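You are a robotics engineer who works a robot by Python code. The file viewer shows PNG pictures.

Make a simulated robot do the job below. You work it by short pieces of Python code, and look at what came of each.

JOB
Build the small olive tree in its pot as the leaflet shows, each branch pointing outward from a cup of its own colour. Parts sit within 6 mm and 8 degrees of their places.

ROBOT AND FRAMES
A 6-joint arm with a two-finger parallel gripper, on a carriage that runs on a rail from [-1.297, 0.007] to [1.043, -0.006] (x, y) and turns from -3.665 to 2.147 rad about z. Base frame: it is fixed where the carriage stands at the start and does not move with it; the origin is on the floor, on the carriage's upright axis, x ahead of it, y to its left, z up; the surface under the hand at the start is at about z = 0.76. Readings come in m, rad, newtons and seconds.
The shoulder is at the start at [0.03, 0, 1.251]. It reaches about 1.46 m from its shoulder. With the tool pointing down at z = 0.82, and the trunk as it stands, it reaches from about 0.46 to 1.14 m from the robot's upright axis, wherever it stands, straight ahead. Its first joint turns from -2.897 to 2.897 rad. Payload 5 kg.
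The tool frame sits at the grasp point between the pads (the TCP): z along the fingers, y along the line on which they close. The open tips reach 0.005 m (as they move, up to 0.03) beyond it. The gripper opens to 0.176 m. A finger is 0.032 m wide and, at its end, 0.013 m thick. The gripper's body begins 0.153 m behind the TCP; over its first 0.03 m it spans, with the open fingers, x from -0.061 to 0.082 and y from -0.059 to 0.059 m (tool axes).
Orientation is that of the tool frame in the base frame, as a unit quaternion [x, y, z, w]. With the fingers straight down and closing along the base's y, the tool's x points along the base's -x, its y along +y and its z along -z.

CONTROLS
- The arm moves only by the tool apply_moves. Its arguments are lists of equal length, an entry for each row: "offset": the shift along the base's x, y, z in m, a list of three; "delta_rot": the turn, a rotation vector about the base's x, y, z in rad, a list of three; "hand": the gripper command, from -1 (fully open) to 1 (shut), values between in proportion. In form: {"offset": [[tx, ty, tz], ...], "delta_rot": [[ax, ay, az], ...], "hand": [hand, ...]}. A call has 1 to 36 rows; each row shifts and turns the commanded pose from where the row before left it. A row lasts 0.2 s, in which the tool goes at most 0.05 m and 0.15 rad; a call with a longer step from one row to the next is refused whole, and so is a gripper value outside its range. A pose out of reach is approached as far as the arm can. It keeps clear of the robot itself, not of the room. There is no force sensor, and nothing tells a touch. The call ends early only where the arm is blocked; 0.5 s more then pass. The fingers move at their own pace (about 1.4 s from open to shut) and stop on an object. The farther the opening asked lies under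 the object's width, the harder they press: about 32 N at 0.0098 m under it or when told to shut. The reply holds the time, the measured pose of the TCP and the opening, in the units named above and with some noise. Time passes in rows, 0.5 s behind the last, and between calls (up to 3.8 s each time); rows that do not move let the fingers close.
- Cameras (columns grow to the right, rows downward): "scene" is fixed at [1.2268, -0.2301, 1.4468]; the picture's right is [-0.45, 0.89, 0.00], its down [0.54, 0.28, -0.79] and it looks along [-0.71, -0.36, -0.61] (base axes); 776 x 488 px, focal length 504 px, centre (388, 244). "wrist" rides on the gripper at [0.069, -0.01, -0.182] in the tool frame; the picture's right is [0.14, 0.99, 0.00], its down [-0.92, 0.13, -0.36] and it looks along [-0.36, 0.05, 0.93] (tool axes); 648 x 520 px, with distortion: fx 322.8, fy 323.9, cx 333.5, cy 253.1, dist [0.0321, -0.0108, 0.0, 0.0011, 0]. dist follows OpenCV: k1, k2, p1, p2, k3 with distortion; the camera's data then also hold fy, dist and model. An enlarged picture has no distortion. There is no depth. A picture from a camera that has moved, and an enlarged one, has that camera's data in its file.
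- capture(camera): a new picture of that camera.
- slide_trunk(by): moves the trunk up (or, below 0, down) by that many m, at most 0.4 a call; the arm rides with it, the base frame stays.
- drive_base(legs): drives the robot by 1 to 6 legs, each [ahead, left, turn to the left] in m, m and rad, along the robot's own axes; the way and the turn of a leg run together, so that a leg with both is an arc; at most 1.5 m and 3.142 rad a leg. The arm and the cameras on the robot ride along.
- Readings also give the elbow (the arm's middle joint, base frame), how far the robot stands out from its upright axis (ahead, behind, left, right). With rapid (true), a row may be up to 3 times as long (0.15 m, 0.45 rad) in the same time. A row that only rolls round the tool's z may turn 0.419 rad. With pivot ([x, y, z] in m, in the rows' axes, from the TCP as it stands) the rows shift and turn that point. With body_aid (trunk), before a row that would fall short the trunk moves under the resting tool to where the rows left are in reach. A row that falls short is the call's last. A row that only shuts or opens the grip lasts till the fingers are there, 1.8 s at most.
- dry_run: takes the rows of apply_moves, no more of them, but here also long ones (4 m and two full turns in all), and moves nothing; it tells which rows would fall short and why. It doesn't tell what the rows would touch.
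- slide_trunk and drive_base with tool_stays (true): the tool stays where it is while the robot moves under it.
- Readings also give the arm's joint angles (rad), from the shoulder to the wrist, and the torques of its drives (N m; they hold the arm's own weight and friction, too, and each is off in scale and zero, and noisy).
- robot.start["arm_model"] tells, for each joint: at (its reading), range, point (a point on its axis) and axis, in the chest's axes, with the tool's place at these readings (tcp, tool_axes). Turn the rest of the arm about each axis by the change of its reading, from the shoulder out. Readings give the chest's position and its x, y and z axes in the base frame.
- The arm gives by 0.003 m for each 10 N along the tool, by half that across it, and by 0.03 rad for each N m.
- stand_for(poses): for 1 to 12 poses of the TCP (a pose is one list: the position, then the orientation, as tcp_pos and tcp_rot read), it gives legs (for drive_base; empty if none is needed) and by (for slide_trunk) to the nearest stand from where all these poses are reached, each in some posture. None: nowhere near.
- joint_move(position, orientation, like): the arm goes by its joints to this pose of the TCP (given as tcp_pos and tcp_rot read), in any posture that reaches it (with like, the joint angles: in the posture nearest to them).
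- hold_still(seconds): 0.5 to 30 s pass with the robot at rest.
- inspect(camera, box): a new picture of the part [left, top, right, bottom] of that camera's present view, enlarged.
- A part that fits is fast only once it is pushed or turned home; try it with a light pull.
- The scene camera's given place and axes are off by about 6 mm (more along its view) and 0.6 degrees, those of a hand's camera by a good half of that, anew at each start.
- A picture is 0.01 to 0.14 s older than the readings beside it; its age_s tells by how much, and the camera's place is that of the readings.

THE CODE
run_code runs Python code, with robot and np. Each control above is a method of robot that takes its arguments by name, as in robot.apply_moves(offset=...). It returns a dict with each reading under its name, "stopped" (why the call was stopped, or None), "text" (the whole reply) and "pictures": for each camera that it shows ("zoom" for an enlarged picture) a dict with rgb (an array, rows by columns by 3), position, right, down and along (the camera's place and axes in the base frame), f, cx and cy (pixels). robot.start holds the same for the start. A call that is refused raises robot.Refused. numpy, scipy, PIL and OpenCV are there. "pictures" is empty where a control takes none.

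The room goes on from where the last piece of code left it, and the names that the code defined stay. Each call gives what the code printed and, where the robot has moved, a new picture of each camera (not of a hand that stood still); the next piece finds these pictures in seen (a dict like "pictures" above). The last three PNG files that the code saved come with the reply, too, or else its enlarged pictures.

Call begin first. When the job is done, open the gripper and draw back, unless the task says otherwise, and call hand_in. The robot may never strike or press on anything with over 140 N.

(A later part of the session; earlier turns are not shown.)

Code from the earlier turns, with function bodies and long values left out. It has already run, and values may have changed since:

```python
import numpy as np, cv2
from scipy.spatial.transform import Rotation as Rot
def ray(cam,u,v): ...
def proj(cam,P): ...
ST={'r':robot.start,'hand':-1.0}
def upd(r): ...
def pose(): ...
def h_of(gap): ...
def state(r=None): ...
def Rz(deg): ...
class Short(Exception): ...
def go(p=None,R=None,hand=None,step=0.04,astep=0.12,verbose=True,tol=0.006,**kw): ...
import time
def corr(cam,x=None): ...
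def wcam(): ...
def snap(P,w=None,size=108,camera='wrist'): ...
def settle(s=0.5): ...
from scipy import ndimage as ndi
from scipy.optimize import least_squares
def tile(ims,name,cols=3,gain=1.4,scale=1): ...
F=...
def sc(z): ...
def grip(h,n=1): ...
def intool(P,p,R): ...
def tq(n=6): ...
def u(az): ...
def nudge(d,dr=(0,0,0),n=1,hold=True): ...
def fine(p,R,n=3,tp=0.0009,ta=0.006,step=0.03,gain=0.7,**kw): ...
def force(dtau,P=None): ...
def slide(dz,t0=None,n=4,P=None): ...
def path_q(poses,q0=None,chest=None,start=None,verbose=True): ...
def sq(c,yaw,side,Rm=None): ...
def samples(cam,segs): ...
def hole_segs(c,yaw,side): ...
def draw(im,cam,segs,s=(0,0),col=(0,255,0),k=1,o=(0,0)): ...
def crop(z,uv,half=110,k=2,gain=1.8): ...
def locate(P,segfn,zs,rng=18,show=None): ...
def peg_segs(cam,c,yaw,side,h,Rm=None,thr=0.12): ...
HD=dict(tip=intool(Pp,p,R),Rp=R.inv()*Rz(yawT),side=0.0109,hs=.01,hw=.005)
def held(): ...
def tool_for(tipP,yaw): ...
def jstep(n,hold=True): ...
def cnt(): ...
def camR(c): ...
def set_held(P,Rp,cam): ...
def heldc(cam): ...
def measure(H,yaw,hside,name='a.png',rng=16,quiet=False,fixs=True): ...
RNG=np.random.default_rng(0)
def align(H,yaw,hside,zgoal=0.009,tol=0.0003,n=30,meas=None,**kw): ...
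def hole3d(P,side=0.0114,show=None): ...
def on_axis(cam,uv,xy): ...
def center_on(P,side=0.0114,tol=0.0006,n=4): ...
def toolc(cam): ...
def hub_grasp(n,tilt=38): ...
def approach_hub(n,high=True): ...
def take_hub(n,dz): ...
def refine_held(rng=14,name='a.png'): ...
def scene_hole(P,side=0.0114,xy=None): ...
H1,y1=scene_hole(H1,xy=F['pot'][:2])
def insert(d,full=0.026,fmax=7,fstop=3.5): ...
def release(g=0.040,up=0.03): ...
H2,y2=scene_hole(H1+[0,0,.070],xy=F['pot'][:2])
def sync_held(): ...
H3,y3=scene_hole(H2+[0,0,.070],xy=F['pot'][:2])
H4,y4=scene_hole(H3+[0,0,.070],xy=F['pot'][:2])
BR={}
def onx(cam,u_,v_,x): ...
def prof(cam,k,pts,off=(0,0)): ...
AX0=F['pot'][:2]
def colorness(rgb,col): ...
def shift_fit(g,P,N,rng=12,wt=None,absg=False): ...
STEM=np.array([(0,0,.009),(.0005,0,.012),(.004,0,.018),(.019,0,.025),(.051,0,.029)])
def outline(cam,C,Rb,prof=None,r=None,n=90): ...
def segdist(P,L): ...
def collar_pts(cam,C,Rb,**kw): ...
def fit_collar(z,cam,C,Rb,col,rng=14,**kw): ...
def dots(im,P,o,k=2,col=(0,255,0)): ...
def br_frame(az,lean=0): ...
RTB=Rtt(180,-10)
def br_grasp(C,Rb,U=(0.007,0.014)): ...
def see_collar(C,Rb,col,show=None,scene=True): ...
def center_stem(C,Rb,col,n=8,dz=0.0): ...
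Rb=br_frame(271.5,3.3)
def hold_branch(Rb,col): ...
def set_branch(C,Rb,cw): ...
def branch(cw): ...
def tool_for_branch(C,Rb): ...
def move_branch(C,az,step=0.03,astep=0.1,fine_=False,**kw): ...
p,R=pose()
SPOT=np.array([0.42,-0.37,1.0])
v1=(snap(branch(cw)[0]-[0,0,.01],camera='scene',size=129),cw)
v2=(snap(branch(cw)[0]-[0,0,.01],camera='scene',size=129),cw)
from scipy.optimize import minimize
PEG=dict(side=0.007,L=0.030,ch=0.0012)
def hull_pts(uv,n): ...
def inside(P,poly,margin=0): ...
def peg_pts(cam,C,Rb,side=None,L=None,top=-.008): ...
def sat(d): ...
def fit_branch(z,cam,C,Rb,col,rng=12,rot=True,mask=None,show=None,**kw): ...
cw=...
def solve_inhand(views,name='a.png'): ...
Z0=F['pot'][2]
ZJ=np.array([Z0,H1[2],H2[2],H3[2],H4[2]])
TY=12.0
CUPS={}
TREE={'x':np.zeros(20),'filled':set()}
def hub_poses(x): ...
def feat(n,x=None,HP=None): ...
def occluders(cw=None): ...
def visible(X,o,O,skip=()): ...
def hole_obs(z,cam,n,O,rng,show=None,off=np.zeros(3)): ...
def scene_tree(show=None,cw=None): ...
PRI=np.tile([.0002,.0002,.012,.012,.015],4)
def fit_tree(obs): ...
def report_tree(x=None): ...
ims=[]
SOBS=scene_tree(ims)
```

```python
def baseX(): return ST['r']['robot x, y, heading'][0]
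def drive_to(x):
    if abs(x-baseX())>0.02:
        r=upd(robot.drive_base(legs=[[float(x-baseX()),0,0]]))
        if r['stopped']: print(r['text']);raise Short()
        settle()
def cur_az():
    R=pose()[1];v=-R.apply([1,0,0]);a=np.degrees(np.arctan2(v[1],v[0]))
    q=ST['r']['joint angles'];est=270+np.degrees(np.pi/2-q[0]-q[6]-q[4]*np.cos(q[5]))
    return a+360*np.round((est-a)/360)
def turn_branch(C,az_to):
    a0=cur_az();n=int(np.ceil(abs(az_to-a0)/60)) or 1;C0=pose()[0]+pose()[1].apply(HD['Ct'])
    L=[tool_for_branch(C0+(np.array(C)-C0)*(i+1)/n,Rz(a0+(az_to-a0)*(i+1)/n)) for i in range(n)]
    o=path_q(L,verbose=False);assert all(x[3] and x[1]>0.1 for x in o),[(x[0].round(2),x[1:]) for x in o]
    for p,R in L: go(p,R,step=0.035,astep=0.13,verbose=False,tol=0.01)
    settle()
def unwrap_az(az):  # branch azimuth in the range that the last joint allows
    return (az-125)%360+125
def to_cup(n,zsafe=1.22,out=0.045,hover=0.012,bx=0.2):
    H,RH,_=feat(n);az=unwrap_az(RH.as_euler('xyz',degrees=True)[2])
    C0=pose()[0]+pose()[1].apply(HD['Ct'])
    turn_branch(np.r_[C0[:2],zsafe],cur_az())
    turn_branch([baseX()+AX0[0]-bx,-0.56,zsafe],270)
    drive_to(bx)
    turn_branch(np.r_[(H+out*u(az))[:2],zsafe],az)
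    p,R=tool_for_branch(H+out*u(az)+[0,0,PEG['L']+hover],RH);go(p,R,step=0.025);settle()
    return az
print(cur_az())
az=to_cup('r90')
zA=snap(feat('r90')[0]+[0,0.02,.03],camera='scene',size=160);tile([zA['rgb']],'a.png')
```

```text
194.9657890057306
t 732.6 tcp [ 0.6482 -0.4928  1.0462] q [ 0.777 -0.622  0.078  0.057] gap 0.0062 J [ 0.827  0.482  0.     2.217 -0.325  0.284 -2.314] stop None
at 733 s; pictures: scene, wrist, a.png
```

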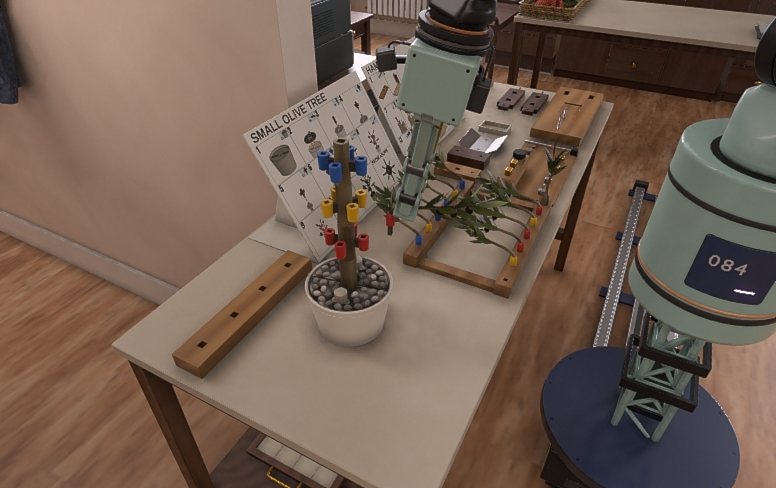

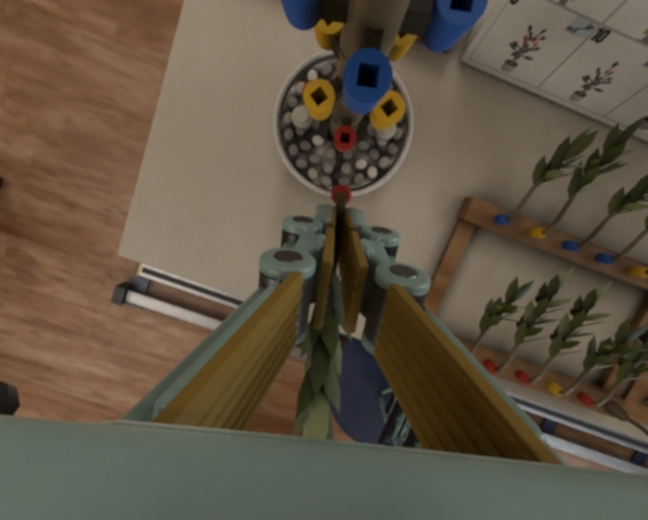

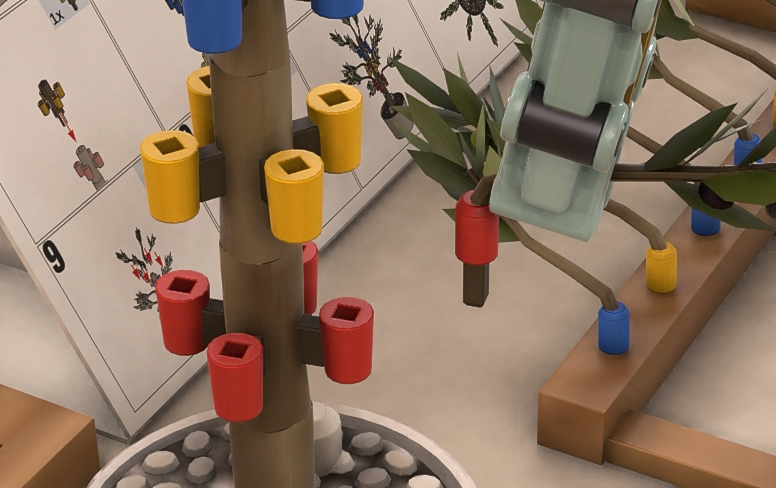

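```python
def wrist_obs(show=None):
    w=wcam();cw=corr(w);O=occluders(cw);obs=[];off=np.zeros(3)
    cand=[]
    for n in list(CUPS)+['top']:
        if n in TREE['filled']: continue
        P,R,side=feat(n);uv=proj(cw,P)[0]
        if not(14<uv[0]<634 and 14<uv[1]<400 and (P-cw['position'])@cw['along']>0.03): continue
        fr=visible(sq(P,0,side,R),cw['position'],O,skip=(n,'hub3') if n=='top' else (n,)).mean()
        if fr>=0.5: cand.append((-fr,-np.linalg.norm(P-cw['position']),n))
    for _,dist,n in sorted(cand)[:6]:
        P,R,side=feat(n);size=int(np.clip(108*0.2/-dist*side/.0076,108,300));z=snap(P,w,size=size)
        if z is None: continue
        c=corr(z);k=c['f']/((P-c['position'])@c['along'])
        o=hole_obs(z,c,n,O,int((0.0028 if not obs else 0.0014)*k),show,off)
        if o and o['q']>0.17:
            o['k']=k;obs.append(o)
            if len(obs)==1 and o['q']>0.28: oo,dd=ray(c,*o['uv']);off=oo+dd*((P-oo)@dd)-P
    return obs,cw,off
def campert(c,e,piv):
    Re=Rot.from_rotvec(e[3:]);d=dict(c);d['position']=piv+Re.apply(c['position']-piv)+e[:3]
    for k in('right','down','along'): d[k]=Re.apply(c[k])
    return d
def meas_branch(n,name='a.png',quiet=False,keep=False,scene_live=True):
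    ims=[];wo,cw,off=wrist_obs(ims);C0,Rb0=branch(cw);O=occluders(cw);col=HD['col']
    # hand camera on the collar
    uvw=None;ring=C0+Rb0.apply(np.array([.0067*u(a)+[0,0,.006] for a in range(60,301,20)]))
    if visible(ring-off,cw['position']-off,[o for o in O if o[0] not in('hcol','hpeg','fing')]).mean()>0.9:
        zB=snap(C0,size=108);cB=corr(zB);Cb,Rbb=branch(cB);uvw,qw,P=fit_collar(zB,cB,Cb,Rbb,col,rng=5)
        im,o=crop(zB,uvw,half=110,k=1);dots(im,P,o,1);cv2.putText(im,'%.2f'%qw,(3,14),0,.5,(255,255,255),1);ims.append(im)
        if qw<0.17: uvw=None
    zS=snap(C0-[0,0,.015],camera='scene',size=129);cs=sc(zS);so=[]
    if scene_live:
        for m in [m for m in CUPS if m[0]==n[0] and m not in TREE['filled']]:
            o=hole_obs(zS,cs,m,O,4)
            if o and o['q']>0.3 and o['frac']>0.6: so.append(o)
    old=[o for o in SOBS];piv=C0;KEEP=TREE.get('keep',[])
    def unpack(v): return v[:20],v[20:26],v[26:31]
    def bpose(e,h):
        Re=Rot.from_rotvec(e[3:]);return C0+e[:3]+Rb0.apply(h[:3]),Re*Rb0*Rot.from_rotvec([h[3],h[4],0])
    fs=None
    def res(v):
        x,e,h=unpack(v);HP=hub_poses(x);FP={m:feat(m,HP=HP)[0] for m in list(CUPS)+['top']};r=[]
        for o in old: r+=list((proj(o['cam'],FP[o['n']])[0]-o['uv'])/0.6)
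        for o in so: r+=list((proj(o['cam'],FP[o['n']])[0]-o['uv'])/0.4)
        for o in wo: r+=list((proj(campert(o['cam'],e,piv),FP[o['n']])[0]-o['uv'])/(0.00012*o['k']))
        for i,(ko,kp) in enumerate(KEEP):
            ek=v[31+6*i:37+6*i];r+=list(ek/[.0015,.0015,.0015,.002,.002,.002])
            for o in ko: r+=list((proj(campert(o['cam'],ek,kp),FP[o['n']])[0]-o['uv'])/(0.00012*o['k']))
        C,Rb=bpose(e,h)
        if uvw is not None: r+=list((proj(cB,Cb+Rbb.apply(h[:3]))[0]-uvw)/0.6)
        if fs is not None:
            a,b=proj(cs,np.array([C,C+Rb.apply([0,0,-PEG['L']])]));r+=list((a-fs['uvc'])/fs['sig'])+list((b-fs['uvt'])/fs['sig'])
        return np.r_[r,x/PRI,e/[.0015,.0015,.0015,.002,.002,.002],h/[.00012,.00012,.0005,.004,.004]]
    v0=np.r_[TREE['x'],np.zeros(11+6*len(KEEP))]
    s=least_squares(res,v0,x_scale=0.001,loss='soft_l1',max_nfev=12)
    C,Rb=bpose(*unpack(s.x)[1:]);k=cs['f']/((C-cs['position'])@cs['along']);Oc=[o for o in O if o[0] not in('hcol','hpeg')]
    def mask(P):
        X=np.array([(lambda o,dd:o+dd*((C-o)@dd))(*ray(cs,*p)) for p in P]);return visible(X,cs['position'],Oc) if len(P) else np.zeros(0,bool)
    sh=[];f=fit_branch(zS,cs,C,Rb,col,rng=5,rot=False,mask=mask,show=sh)
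    dw=C+Rb.apply([0,0,-PEG['L']])-feat(n,unpack(s.x)[0])[0]
    if f is not None and (f['q'][0]*f['n'][0]+f['q'][1]*f['n'][1])/sum(f['n'])>0.16:
        fs=f;fs['sig']=0.45 if sum(f['n'])>70 else 1.0;s=least_squares(res,s.x,x_scale=0.001,loss='soft_l1',max_nfev=12)
    x,e,h=unpack(s.x);C,Rb=bpose(e,h);H,RH,_=feat(n,x);d=C+Rb.apply([0,0,-PEG['L']])-H
    ST['res']=0.0;ST['cost']=s.cost;ST['rel']=(RH.inv()*Rb).as_rotvec();ST['tx']=x;ST['RH']=RH;ST['Rb']=Rb;ST['nobs']=(len(wo),uvw is not None,fs is not None)
    if keep: TREE['keep']=[(wo,piv)];TREE['x']=x
    if not quiet:
        print('tip-hole',(d*1000).round(2),'without scene peg',(dw*1000).round(2),'rel deg',np.degrees(ST['rel']).round(1),'cost %.1f'%s.cost,[o['n'] for o in wo],'cam err',(e*1000).round(1),'h',(h*1000).round(2),'scene',None if f is None else (np.round(f['q'],2),f['n']))
        report_tree(x)
    if name:
        tile(ims,'b.png',cols=4,gain=1)
        if sh: tile(sh,name,gain=1)
    return d
t=time.time();d=meas_branch('r90',keep=True);print(time.time()-t)
```

```text
tip-hole [-10.48  42.87  12.23] without scene peg [-10.54  43.05  12.44] rel deg [-0.2  0.1  0.5] cost 4.1 ['r90', 'y135', 'y45', 'b90'] cam err [ 0.3 -0.1 -0.2  1.4 -0.1 -0.5] h [ 0.05  0.02  0.2  -0.24  1.07] scene (array([0.47, 0.51]), [62, 48])
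  top off mm [-0.31 -0.15 -0.  ] leans deg [[-0.1, -0.09], [0.09, -0.06], [0.02, -0.04], [-0.19, 0.06]] yaws [np.float64(12.1), np.float64(12.1), np.float64(12.1), np.float64(12.5)]
7.680955410003662
at 733 s; pictures: b.png, a.png
```

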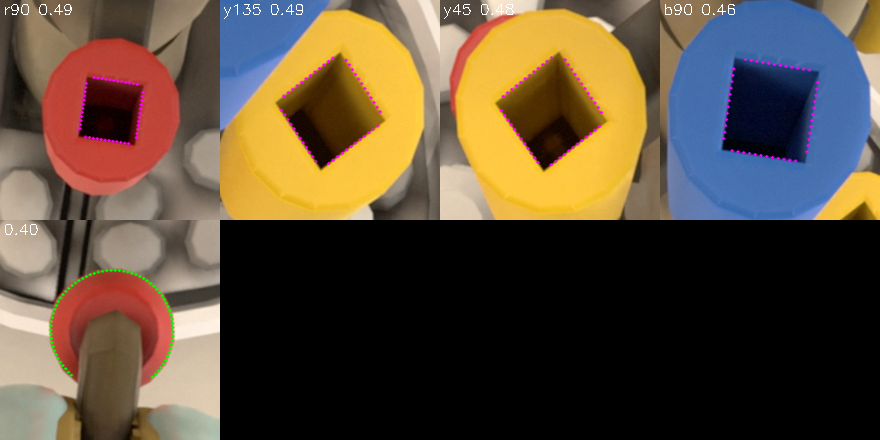

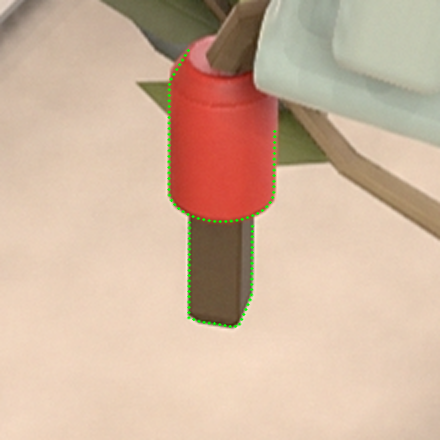

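```python
def move_in(n,d,hover=0.009):
    p,R=pose();dr=(ST['RH']*ST['Rb'].inv());tip=p+R.apply(HD['Ct'])-[0,0,PEG['L']]
    goal=tip-d+[0,0,hover];R1=dr*R;p1=goal+dr.apply(p-tip)
    az=np.degrees(np.arctan2(*ST['RH'].apply([1,0,0])[1::-1]))
    go(p1+0.006*u(az),R1,step=0.012,verbose=False);go(p1,R1,step=0.004,verbose=False);settle()
move_in('r90',d)
d=meas_branch('r90')
```

```text
tip-hole [ 0.14 -0.71  6.67] without scene peg [ 0.15 -0.72  6.6 ] rel deg [-0.1 -0.2  0.1] cost 4.8 ['r180', 'r0', 'y45', 'b270', 'b180', 'b0'] cam err [-0.3 -0.4 -0.8  2.7  1.2 -0.6] h [ 0.01  0.01  0.05  0.08 -0.09] scene (array([0.48, 0.48]), [38, 48])
  top off mm [-0.33 -0.16 -0.  ] leans deg [[-0.08, -0.11], [0.06, -0.02], [0.01, -0.03], [-0.15, 0.03]] yaws [np.float64(12.1), np.float64(12.2), np.float64(12.1), np.float64(12.5)]
at 736 s; pictures: scene, wrist, b.png, a.png
```

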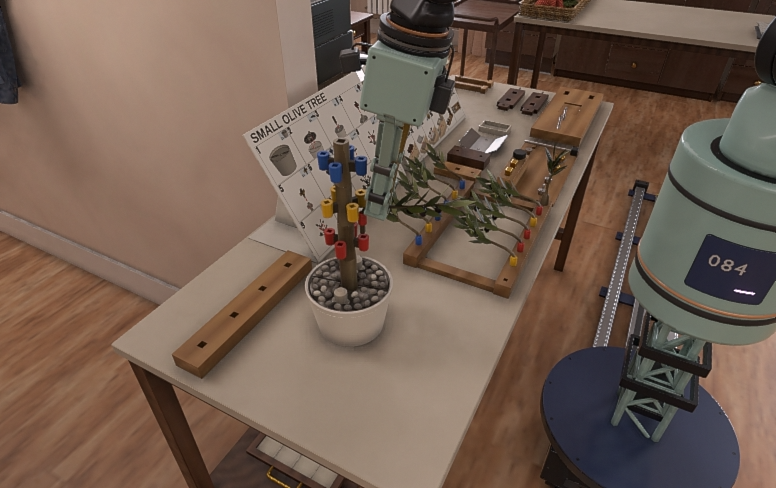

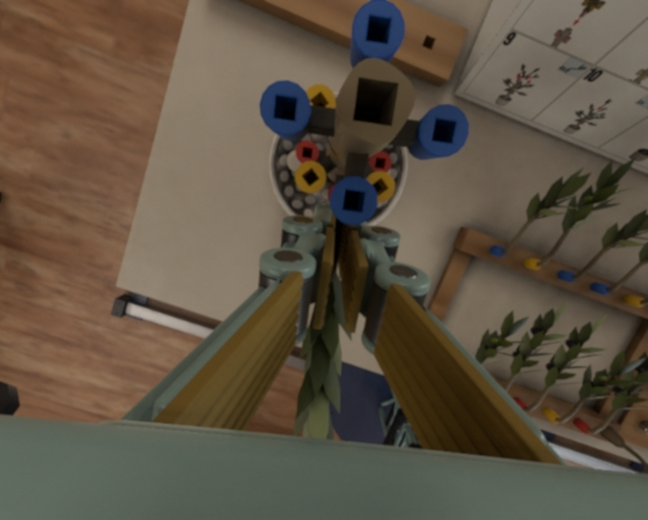

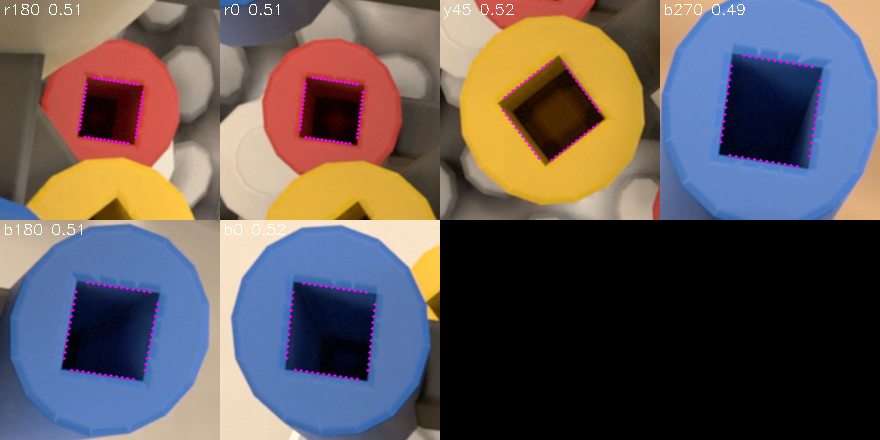

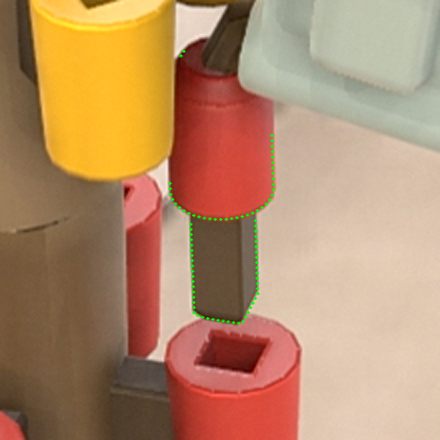

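```python
def align_branch(n,zgoal=0.008,tol=0.00035,nmax=16,d=None):
    log=[]
    for i in range(nmax+1):
        if d is None or i>0: d=meas_branch(n,quiet=True)
        e=ST['RH'].inv().apply(d);log.append('%.1f,%.1f,%.1f(c%.0f)'%(*(d*1000),ST['cost']))
        if (np.abs(e[:2]).max()<tol*(1+i/nmax) and ST['cost']<30) or i==nmax: break
        if np.linalg.norm(d[:2])>0.005: print('too far');break
        c=-0.55*d*np.array([1,1,0])+np.r_[RNG.normal(0,.00015,2),0]
        if abs(d[2]-zgoal)>0.002: c[2]=0.6*(zgoal-d[2])
        nudge(np.clip(c,-.003,.003))
    print(' | '.join(log));print('aligned after',i,(d*1000).round(2),'rel',np.degrees(ST['rel']).round(1),ST['nobs']);return d
def insert_branch(d,full=0.0197):
    t0=tq(8);ST['t0']=t0;out=[]
    slide(-(d[2]-0.0005));dep=-0.0005
    while dep<full+0.002:
        dz=0.0015 if dep<0.003 else (min(0.004,full-0.0015-dep) if dep<full-0.0025 else 0.0012)
        upd(robot.slide_trunk(by=-dz));dep+=dz;f=force(tq(4)-t0)
        if f[2]>2.2: f=force(tq(8)-t0)
        out.append('%.1f:%.1f'%(dep*1000,f[2]))
        if f[2]>3 or np.linalg.norm(f[:2])>5: break
    print('depth:Fz',' '.join(out),'F',f.round(1));return dep,f
def look_cup(n,name='c.png'):
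    H=feat(n)[0];zA=snap(H+[0,0,.02],camera='scene',size=129);im,o=crop(zA,proj(sc(zA),H+[0,0,.015])[0],half=200,k=2,gain=1.5);tile([im],name,gain=1);return zA
d=align_branch('r90',d=d)
assert np.abs(d[:2]).max()<0.0008
dep,f=insert_branch(d)
z_=look_cup('r90')
```

```text
0.1,-0.7,6.7(c5) | 0.1,-0.8,6.6(c5) | -0.3,0.1,6.6(c4)
aligned after 2 [-0.28  0.11  6.59] rel [-0.2 -0.2  0.1] (6, False, True)
depth:Fz 1.0:-1.3 2.5:0.3 4.0:-1.3 8.0:0.1 12.0:0.2 16.0:-0.4 18.2:-1.3 19.4:-0.5 20.6:-0.3 21.8:1.5 F [-0.4 -0.4  1.5]
at 774 s; pictures: scene, wrist, b.png, a.png, c.png
```

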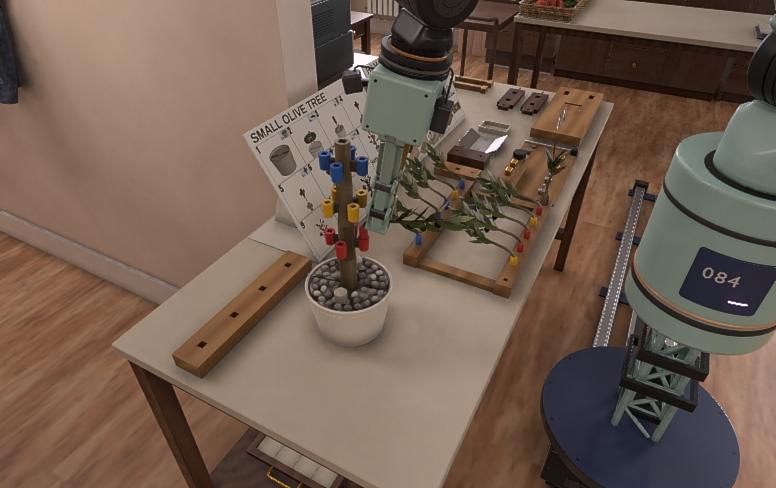

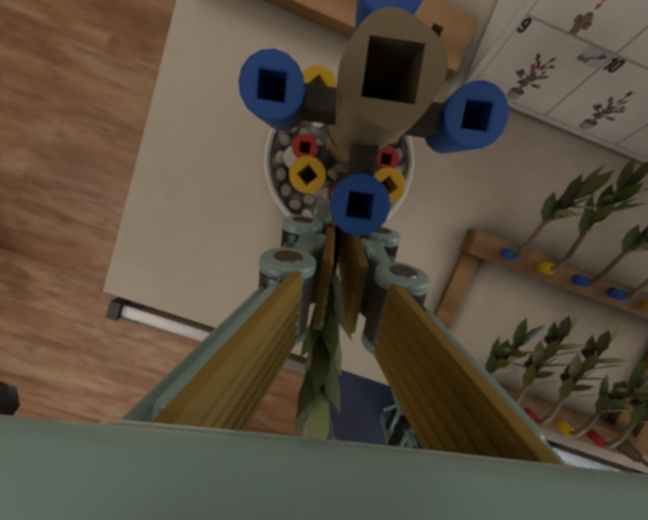

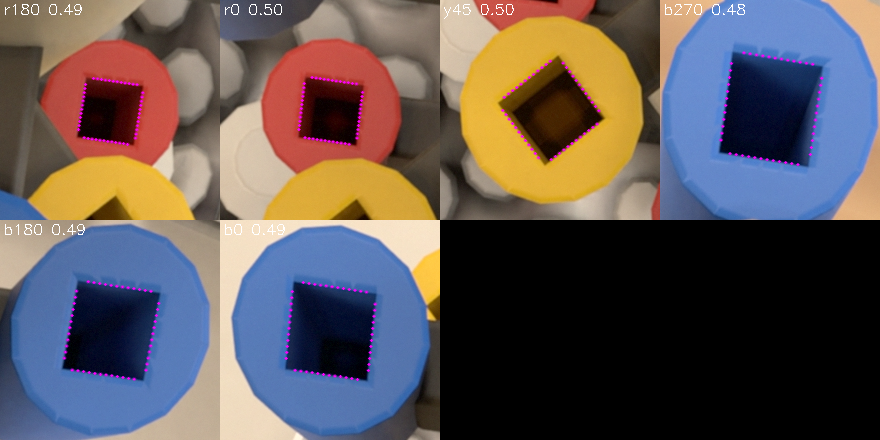

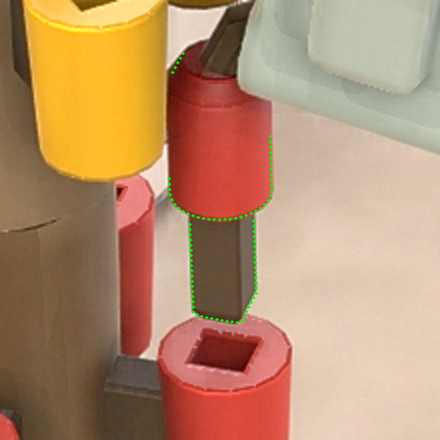

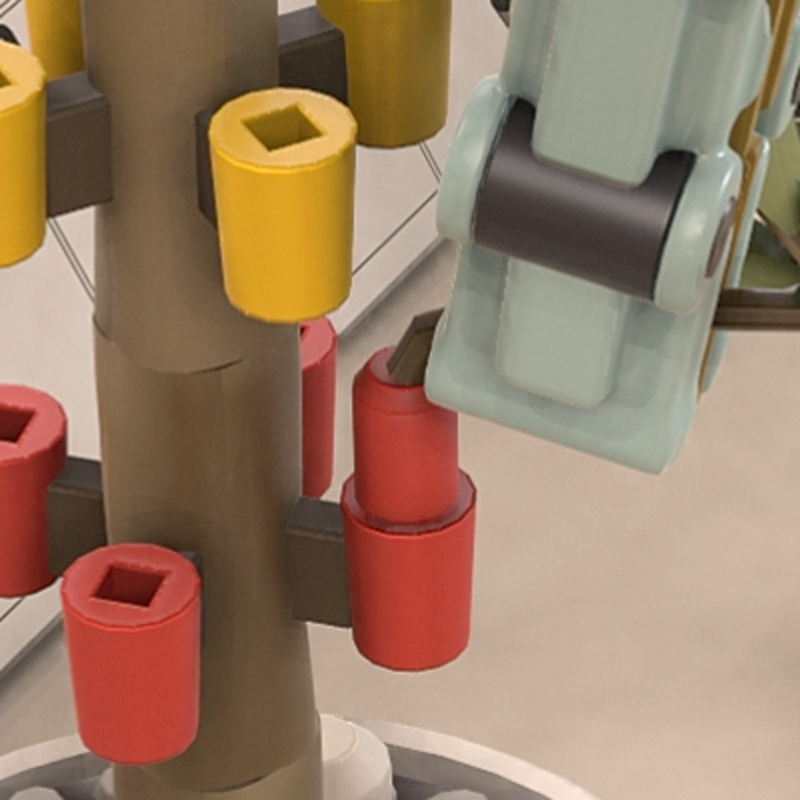

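```python
def leave(n,zsafe=1.25):
    grip(h_of(0.012));grip(h_of(0.018));settle()
    p,R=pose();b=-R.apply([0,0,1])
    go(p+0.03*b,R,step=0.008,verbose=False);go(p+0.09*b,R,step=0.02,verbose=False)
    TREE['filled'].add(n);TREE['keep']=[];HD.pop('Cc',None)
    p,R=pose()
    if p[2]<zsafe: go(p+b*(zsafe-p[2])/b[2],R,step=0.03,verbose=False)
    settle();state()
leave('r90')
ims=[];SOBS=scene_tree(ims);fit_tree(SOBS)
z_=look_cup('r90')
```

```text
t 780.4 tcp [ 0.6494 -0.4915  1.2484] q [ 0.775 -0.625  0.075  0.057] gap 0.0177 J [ 0.826  0.211  0.     2.    -0.131  0.768 -2.524] stop None
tree resid px [-0.1 -0.  -0.   0.2  0.1 -0.   0.2 -0.1  0.  -0.1  0.  -0.1 -0.   0.8 -0.1  0.2 -0.  -0.6]
  top off mm [-0.4   0.02 -0.  ] leans deg [[-0.05, -0.03], [-0.02, -0.01], [-0.03, -0.0], [-0.1, 0.08]] yaws [np.float64(12.1), np.float64(12.1), np.float64(12.2), np.float64(12.5)]
at 780 s; pictures: scene, wrist, c.png
```

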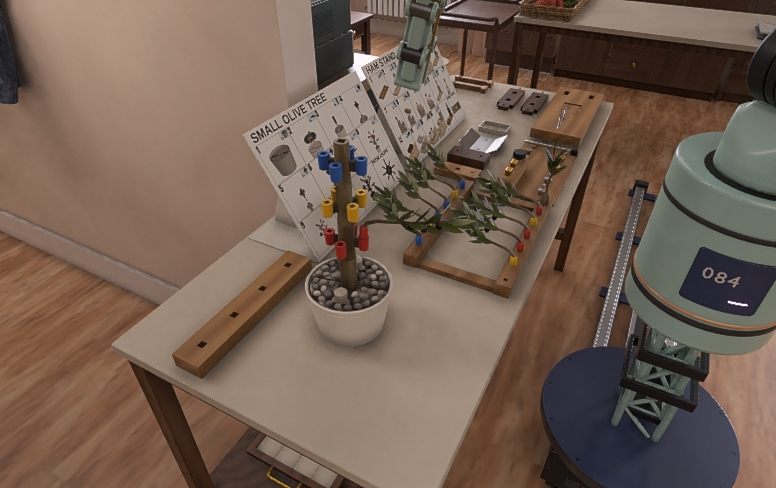

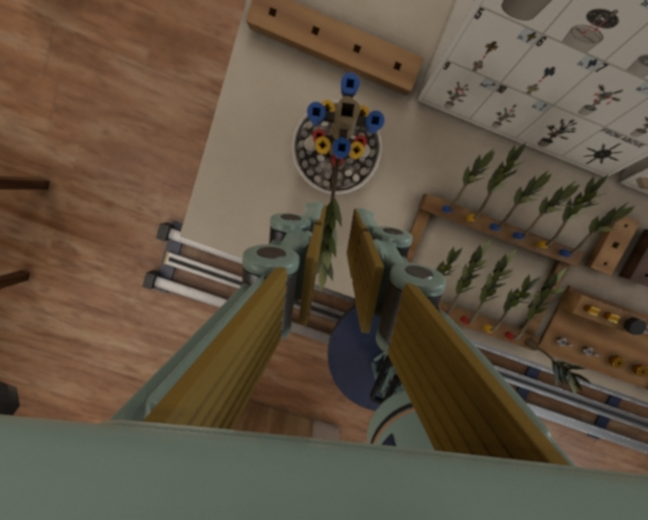

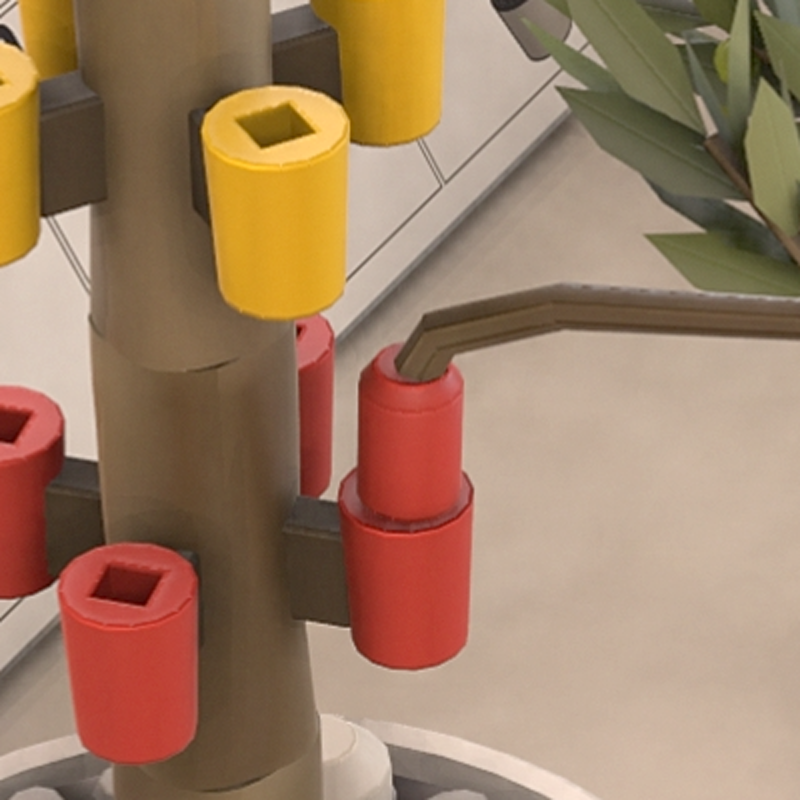

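```python
def turn_tool(p1,az_to,lean=0):
    a0=cur_az();n=int(np.ceil(abs(az_to-a0)/60)) or 1;p0=pose()[0]
    L=[(p0+(np.array(p1)-p0)*(i+1)/n,br_frame(a0+(az_to-a0)*(i+1)/n,lean)*RTB) for i in range(n)]
    o=path_q(L,verbose=False);assert all(x[3] and x[1]>0.1 for x in o),[(x[0].round(2),x[1:]) for x in o]
    for p,R in L: go(p,R,step=0.035,astep=0.13,verbose=False,tol=0.01)
    settle()
def reset_chest(z=1.21):
    dz=z-ST['r']['chest position'][2]
    if abs(dz)>0.02: upd(robot.slide_trunk(by=float(dz),tool_stays=True));settle()
def stem_dir(zB,cw,C,Rb):
    g=np.log(ndi.gaussian_filter(zB['rgb'].astype(float).max(2),1.0)+12);gy,gx=np.gradient(g);best=[]
    for dyaw in np.arange(-7,7.1,.25):
      for off in(-.0006,-.0003,0,.0003,.0006):
        R=Rz(dyaw)*Rb;s=0;rr=np.linspace(.014,.038,14);zz=np.interp(rr,STEM[:,0],STEM[:,2])
        for sg in(-1,1):
            X=C+R.apply(np.c_[rr,np.full(14,sg*.0032+off),zz]);P=proj(cw,X);N=proj(cw,X+R.apply([0,sg*1e-4,0]))-P;N/=np.linalg.norm(N,axis=1)[:,None]
            co=[P[:,1],P[:,0]];s+=sat(ndi.map_coordinates(gx,co,order=1)*N[:,0]+ndi.map_coordinates(gy,co,order=1)*N[:,1]).mean()/2
        best.append((s,dyaw))
    return max(best)
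def goto_rack(k,zsafe=1.26,lean=2.6):
    C=BR[k];col=k[0];p,R=pose();bx=max(-0.55,C[0]-(0.65 if C[1]>-.45 else 0.5))
    if p[2]<zsafe-0.01: go([p[0],p[1],zsafe],R,verbose=False)
    reset_chest()
    turn_tool([baseX()+C[0]-bx,C[1]-.03,zsafe],270,lean)
    drive_to(bx);grip(h_of(0.024))
    Rb=br_frame(270,lean);PG,RG=br_grasp(C,Rb)
    go(np.r_[PG[:2],zsafe],RG,verbose=False);go(PG+[0,0,.13],RG,step=0.035,verbose=False);settle()
    ims=[];Cw,q,cw,zB=see_collar(C,Rb,col,ims);print('collar from above',Cw,'q %.2f'%q);assert np.linalg.norm(Cw-C)<0.004 and q>0.15
    fine(PG+[0,0,.04]+(Cw-C),RG,n=0,step=0.02)
    Cw,q,cw,zB=see_collar(C,Rb,col,ims);s,dy=stem_dir(zB,cw,Cw,Rb);print('collar',Cw,'q %.2f'%q,'stem yaw',dy,'score %.2f'%s)
    dy=float(np.clip(dy,-4,4))*0.8 if s>0.1 else 0
    Rb=br_frame(270+dy,lean);PG,RG=br_grasp(Cw,Rb);fine(PG+[0,0,.02],RG,n=1,step=0.01)
    Cw,dz=center_stem(Cw,Rb,col);slide(dz)
    zA,zB=snap(C+[0,-.03,.03],camera='scene',size=129),snap(C+[0,-.015,0],size=130)
    tile([zA['rgb'],zB['rgb']],'a.png',cols=2,gain=1.6);ST['Rbr']=Rb
SPOT=np.array([0.36,-0.37,1.0])
def pull_branch(k,spot=True):
    col=k[0];grip(h_of(0.011));settle();grip(1.0);settle();gap=ST['r']['finger_gap'];print('gap',gap);assert 0.004<gap<0.009
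    t0=tq(5)
    for dz in(0.003,0.006,0.008,0.012):
        upd(robot.slide_trunk(by=dz));f=force(tq(3)-t0);print('pull',f.round(1),end=' ')
        assert np.linalg.norm(f)<7
    hold_branch(ST['Rbr'],col)
    if not spot: return
    p,R=pose();go(p+[0,0,.165],R,step=0.03,verbose=False);settle()
    sp=SPOT.copy();sp[0]=min(sp[0],baseX()+0.85)
    turn_branch(sp,275);cw=corr(wcam());v1=(snap(branch(cw)[0]-[0,0,.01],camera='scene',size=129),cw)
    turn_branch(sp,195);cw=corr(wcam());v2=(snap(branch(cw)[0]-[0,0,.01],camera='scene',size=129),cw)
    solve_inhand([v1,v2],name='d.png');turn_branch(sp,270)
goto_rack('r2')
```

```text
collar from above [ 0.3497 -0.367   0.801 ] q 0.33
fine 0 err mm [ 0.6 -0.  -1.3] deg [-0.26  0.36 -0.29] gap 0.0242 J [0.641 0.848 0.    1.789 0.276 0.658 0.702]
collar [ 0.3512 -0.368   0.801 ] q 0.32 stem yaw 1.25 score 0.20
fine 1 err mm [-0.3  0.7  0.6] deg [-0.02  0.1   0.31] gap 0.0242 J [0.642 0.873 0.    1.785 0.293 0.641 0.656]
to go (out,side,up) [  0.9  -0.8 -19.3] q 0.31
to go (out,side,up) [  0.9  -0.8 -19. ] q 0.31
to go (out,side,up) [  0.6   0.3 -19. ] q 0.31
at 805 s; pictures: scene, wrist, a.png
```

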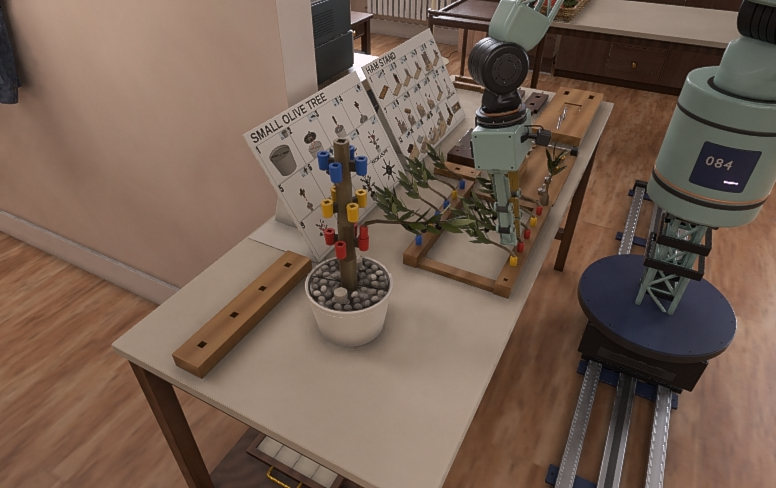

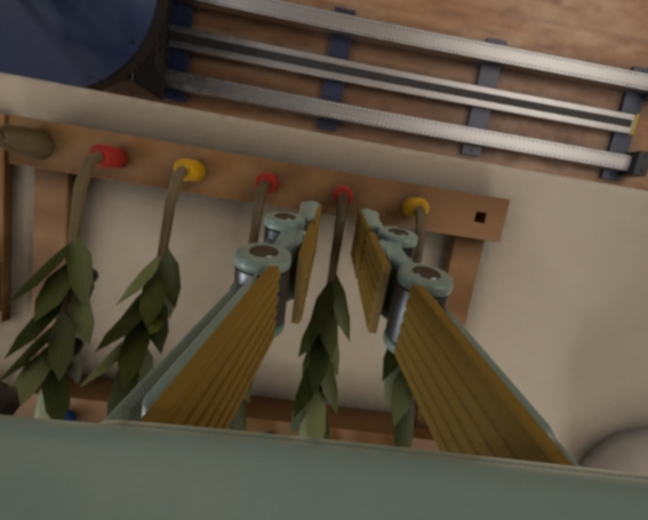

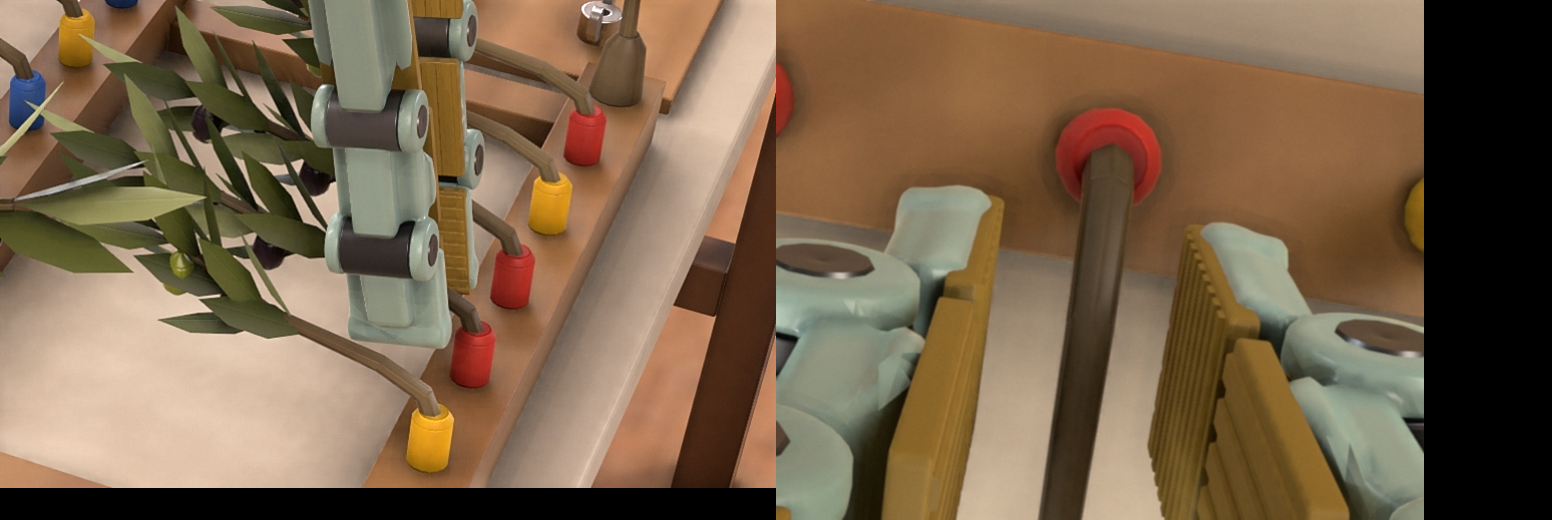

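```python
pull_branch('r2')
az=to_cup('r270')
d=meas_branch('r270',keep=True)
```

```text
gap 0.0063
pull [-1.3  0.5 -0.9] pull [-0.8  0.1 -1.2] pull [-0.6  1.  -1.6] pull [-0.7  0.2  0.2] collar vs nominal [ 0.01 -0.08 -0.  ] q 0.34
 view q [0.43 0.49] th 0.82
 view q [0.43 0.44] th 1.11
in-hand shift mm [ 0.07  0.02 -1.13] roll,pitch deg [ 0.9  -0.66] hand errs [ 0.1  0.  -0.2 -0.1  0.2  0.1] cost 0.2 wq 0.37
t 844.3 tcp [ 0.6922 -0.6886  1.0498] q [ 0.627  0.773  0.053 -0.078] gap 0.0063 J [0.997 0.785 0.    1.445 0.058 1.093 0.335] stop None
tip-hole [  7.37 -42.2   15.13] without scene peg [  7.55 -42.24  14.18] rel deg [-0.   0.3 -0.1] cost 5.4 ['r270', 'y315', 'y225', 'b270'] cam err [-1.5 -0.1  0.1  0.7  1.  -1.4] h [-0.13 -0.04  0.78 -1.07  1.09] scene (array([0.43, 0.53]), [76, 49])
  top off mm [-0.41  0.04 -0.  ] leans deg [[-0.16, -0.05], [0.08, -0.0], [-0.02, -0.01], [-0.15, 0.1]] yaws [np.float64(12.0), np.float64(12.1), np.float64(12.2), np.float64(12.5)]
at 845 s; pictures: scene, wrist, d.png, b.png, a.png
```

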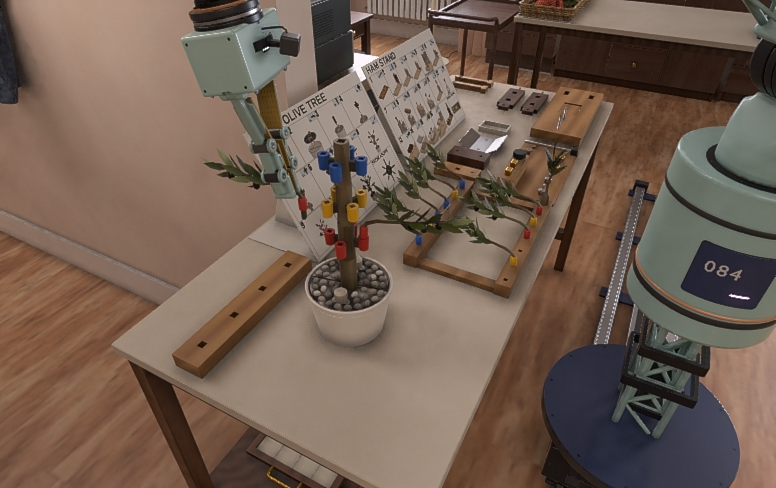

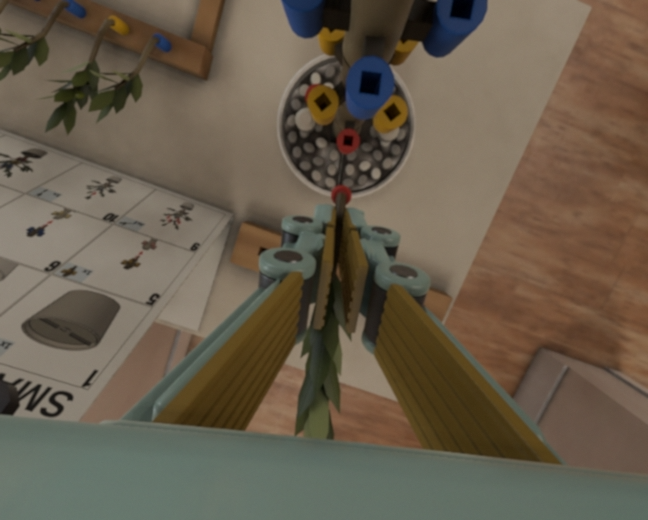

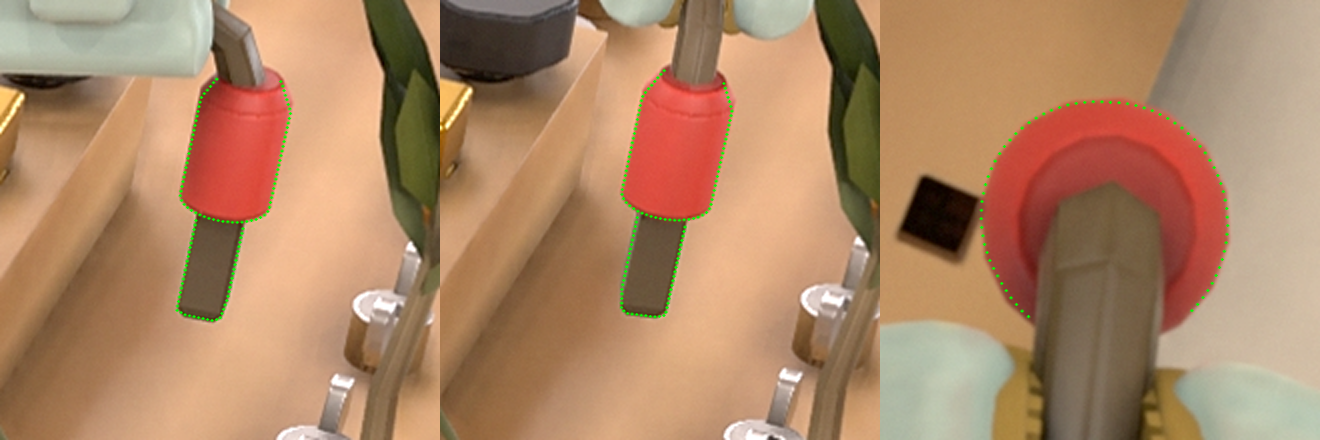

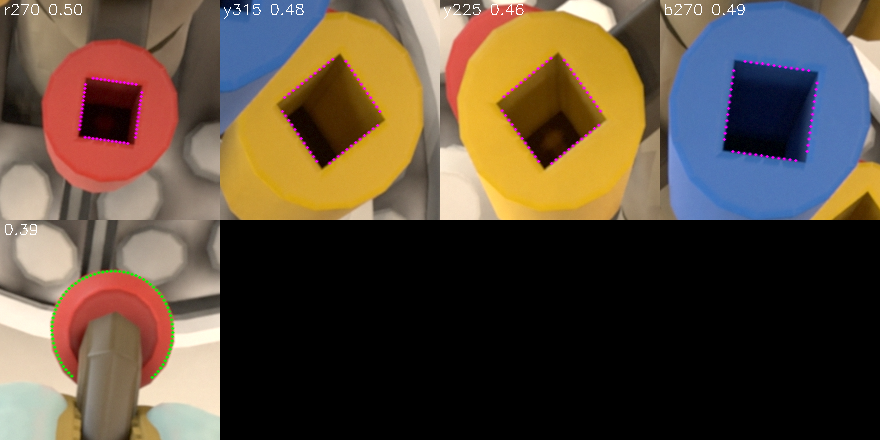

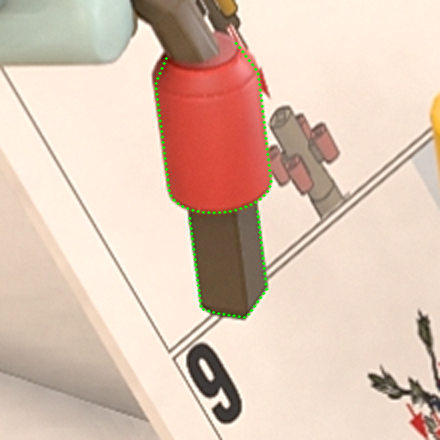

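```python
def do_insert(n,d,hover=0.009):
    move_in(n,d,hover)
    d=meas_branch(n)
    d=align_branch(n,d=d,zgoal=hover-0.001)
    assert np.abs(d[:2]).max()<0.0008 and ST['cost']<30
    dep,f=insert_branch(d)
    look_cup(n);return dep,f
cw=corr(wcam());C_,Rb_=branch(cw);set_branch(C_+[0,0,.0008],Rb_,cw)
dep,f=do_insert('r270',d)
```

```text
tip-hole [1.56 1.77 8.29] without scene peg [1.64 1.7  8.11] rel deg [0.1 0.2 0. ] cost 4.7 ['r0', 'r180', 'y315', 'y225', 'b90', 'b0'] cam err [-1.4  0.1  0.   0.8 -1.1 -0.6] h [-0.05 -0.03  0.11 -0.4   0.72] scene (array([0.52, 0.53]), [4, 49])
  top off mm [-0.39  0.05 -0.  ] leans deg [[-0.21, -0.08], [0.13, -0.03], [-0.01, 0.03], [-0.17, 0.11]] yaws [np.float64(12.1), np.float64(12.2), np.float64(12.2), np.float64(12.5)]
1.6,1.8,8.3(c5) | 0.2,1.1,8.2(c4) | 0.7,0.2,8.1(c4) | -0.3,-0.2,8.1(c4)
aligned after 3 [-0.29 -0.25  8.11] rel [ 0.1  0.2 -0. ] (6, False, True)
depth:Fz 1.0:-0.6 2.5:-0.2 4.0:-0.1 8.0:-0.2 12.0:-1.6 16.0:-2.1 18.2:0.0 19.4:-0.7 20.6:0.4 21.8:3.5 F [-0.3 -0.9  3.5]
at 887 s; pictures: scene, wrist, b.png, a.png, c.png
```

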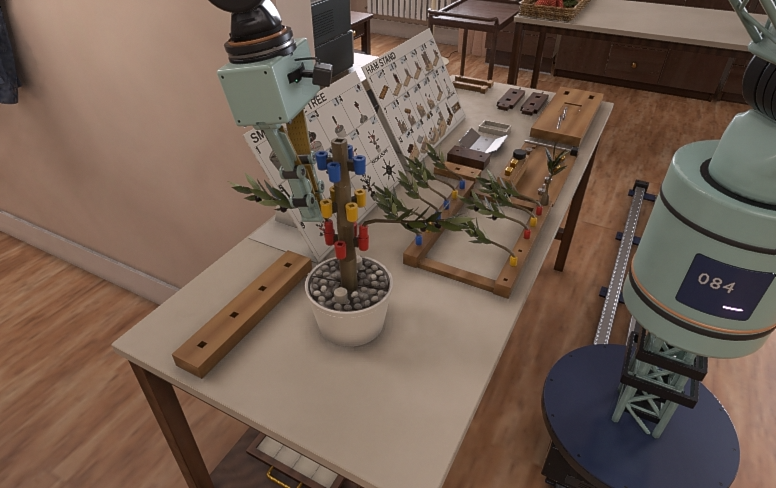

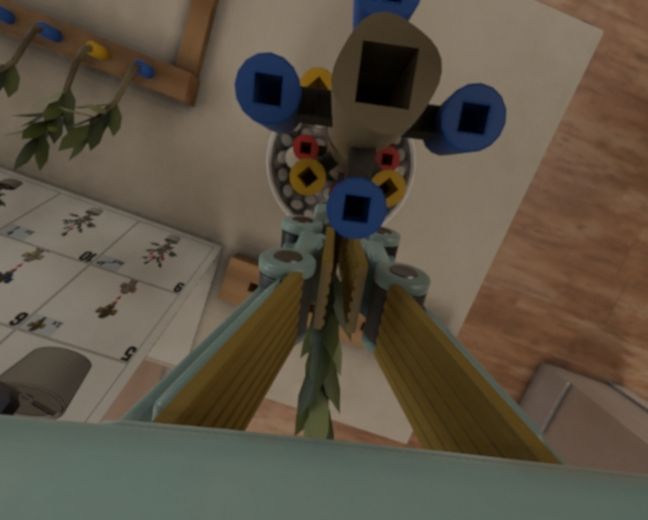

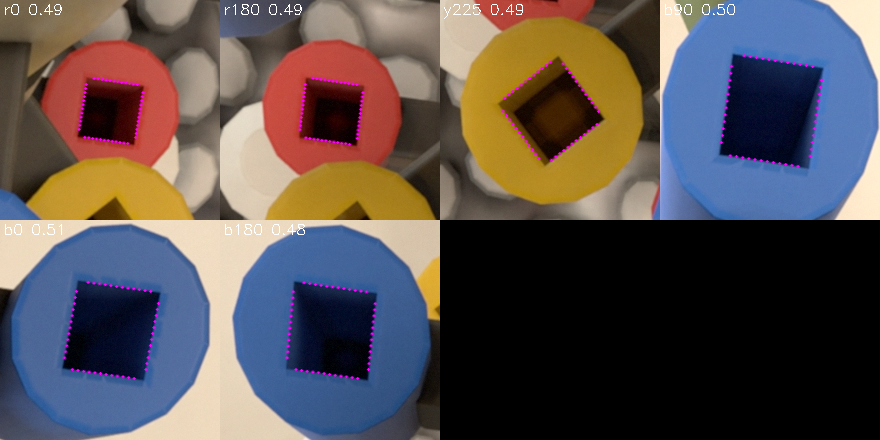

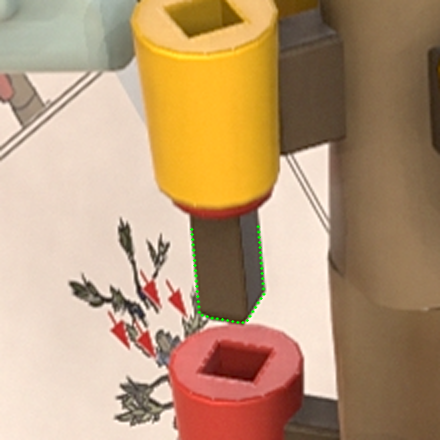

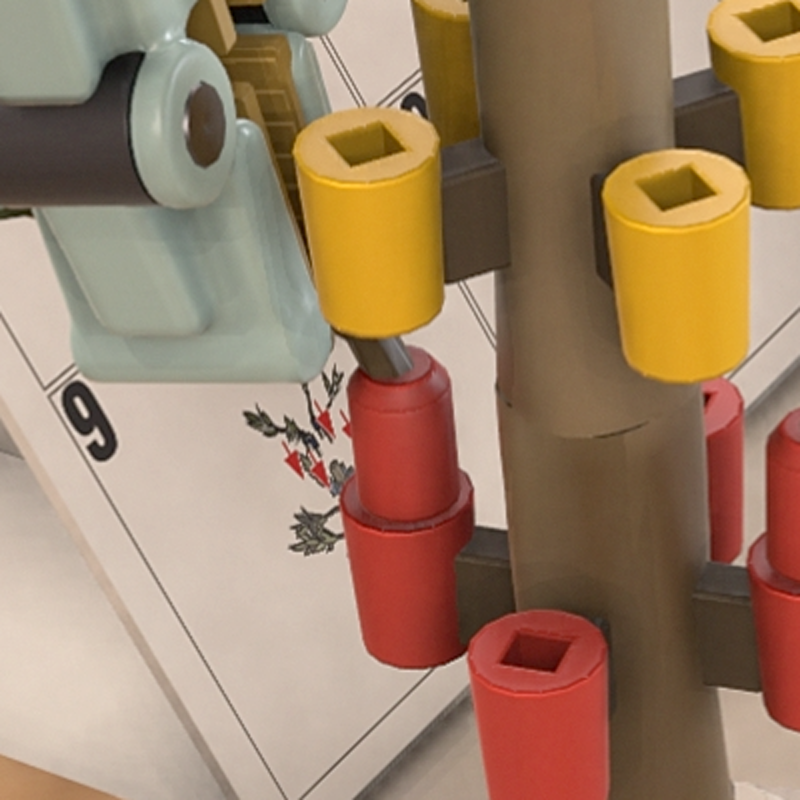

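```python
def finish(n,f,zsafe=1.26):
    global SOBS
    if f[2]>2: slide(0.0012)
    leave(n,zsafe)
    SOBS=scene_tree();fit_tree(SOBS);look_cup(n)
finish('r270',f)
goto_rack('r3')
```

```text
t 894.3 tcp [ 0.6992 -0.6926  1.2607] q [ 0.625  0.775  0.053 -0.078] gap 0.0179 J [0.991 0.654 0.    1.168 0.052 1.501 0.358] stop None
tree resid px [-0.1  0.1  0.1 -0.1  0.1 -0.1  0.1 -0.1 -0.  -0.  -0.1  0.6 -0.2  0.3  0.1 -0.7]
  top off mm [-0.36 -0.05 -0.  ] leans deg [[-0.02, -0.04], [-0.03, -0.05], [-0.04, 0.0], [-0.08, 0.03]] yaws [np.float64(12.3), np.float64(12.6), np.float64(12.3), np.float64(12.6)]
collar from above [ 0.2982 -0.3663  0.801 ] q 0.33
fine 0 err mm [-1.5 -2.7  1.3] deg [-0.02 -0.24 -0.03] gap 0.0242 J [0.656 0.853 0.    1.813 0.3   0.628 0.656]
collar [ 0.2964 -0.3678  0.801 ] q 0.32 stem yaw 1.5 score 0.17
fine 1 err mm [-0.2 -0.  -0.4] deg [-0.02 -0.04 -0.06] gap 0.0242 J [0.654 0.881 0.    1.812 0.305 0.609 0.632]
to go (out,side,up) [  0.8   2.  -20.3] q 0.29
to go (out,side,up) [  1.3   0.9 -20. ] q 0.29
to go (out,side,up) [  1.1   0.3 -20.1] q 0.29
at 916 s; pictures: scene, wrist, c.png, a.png
```

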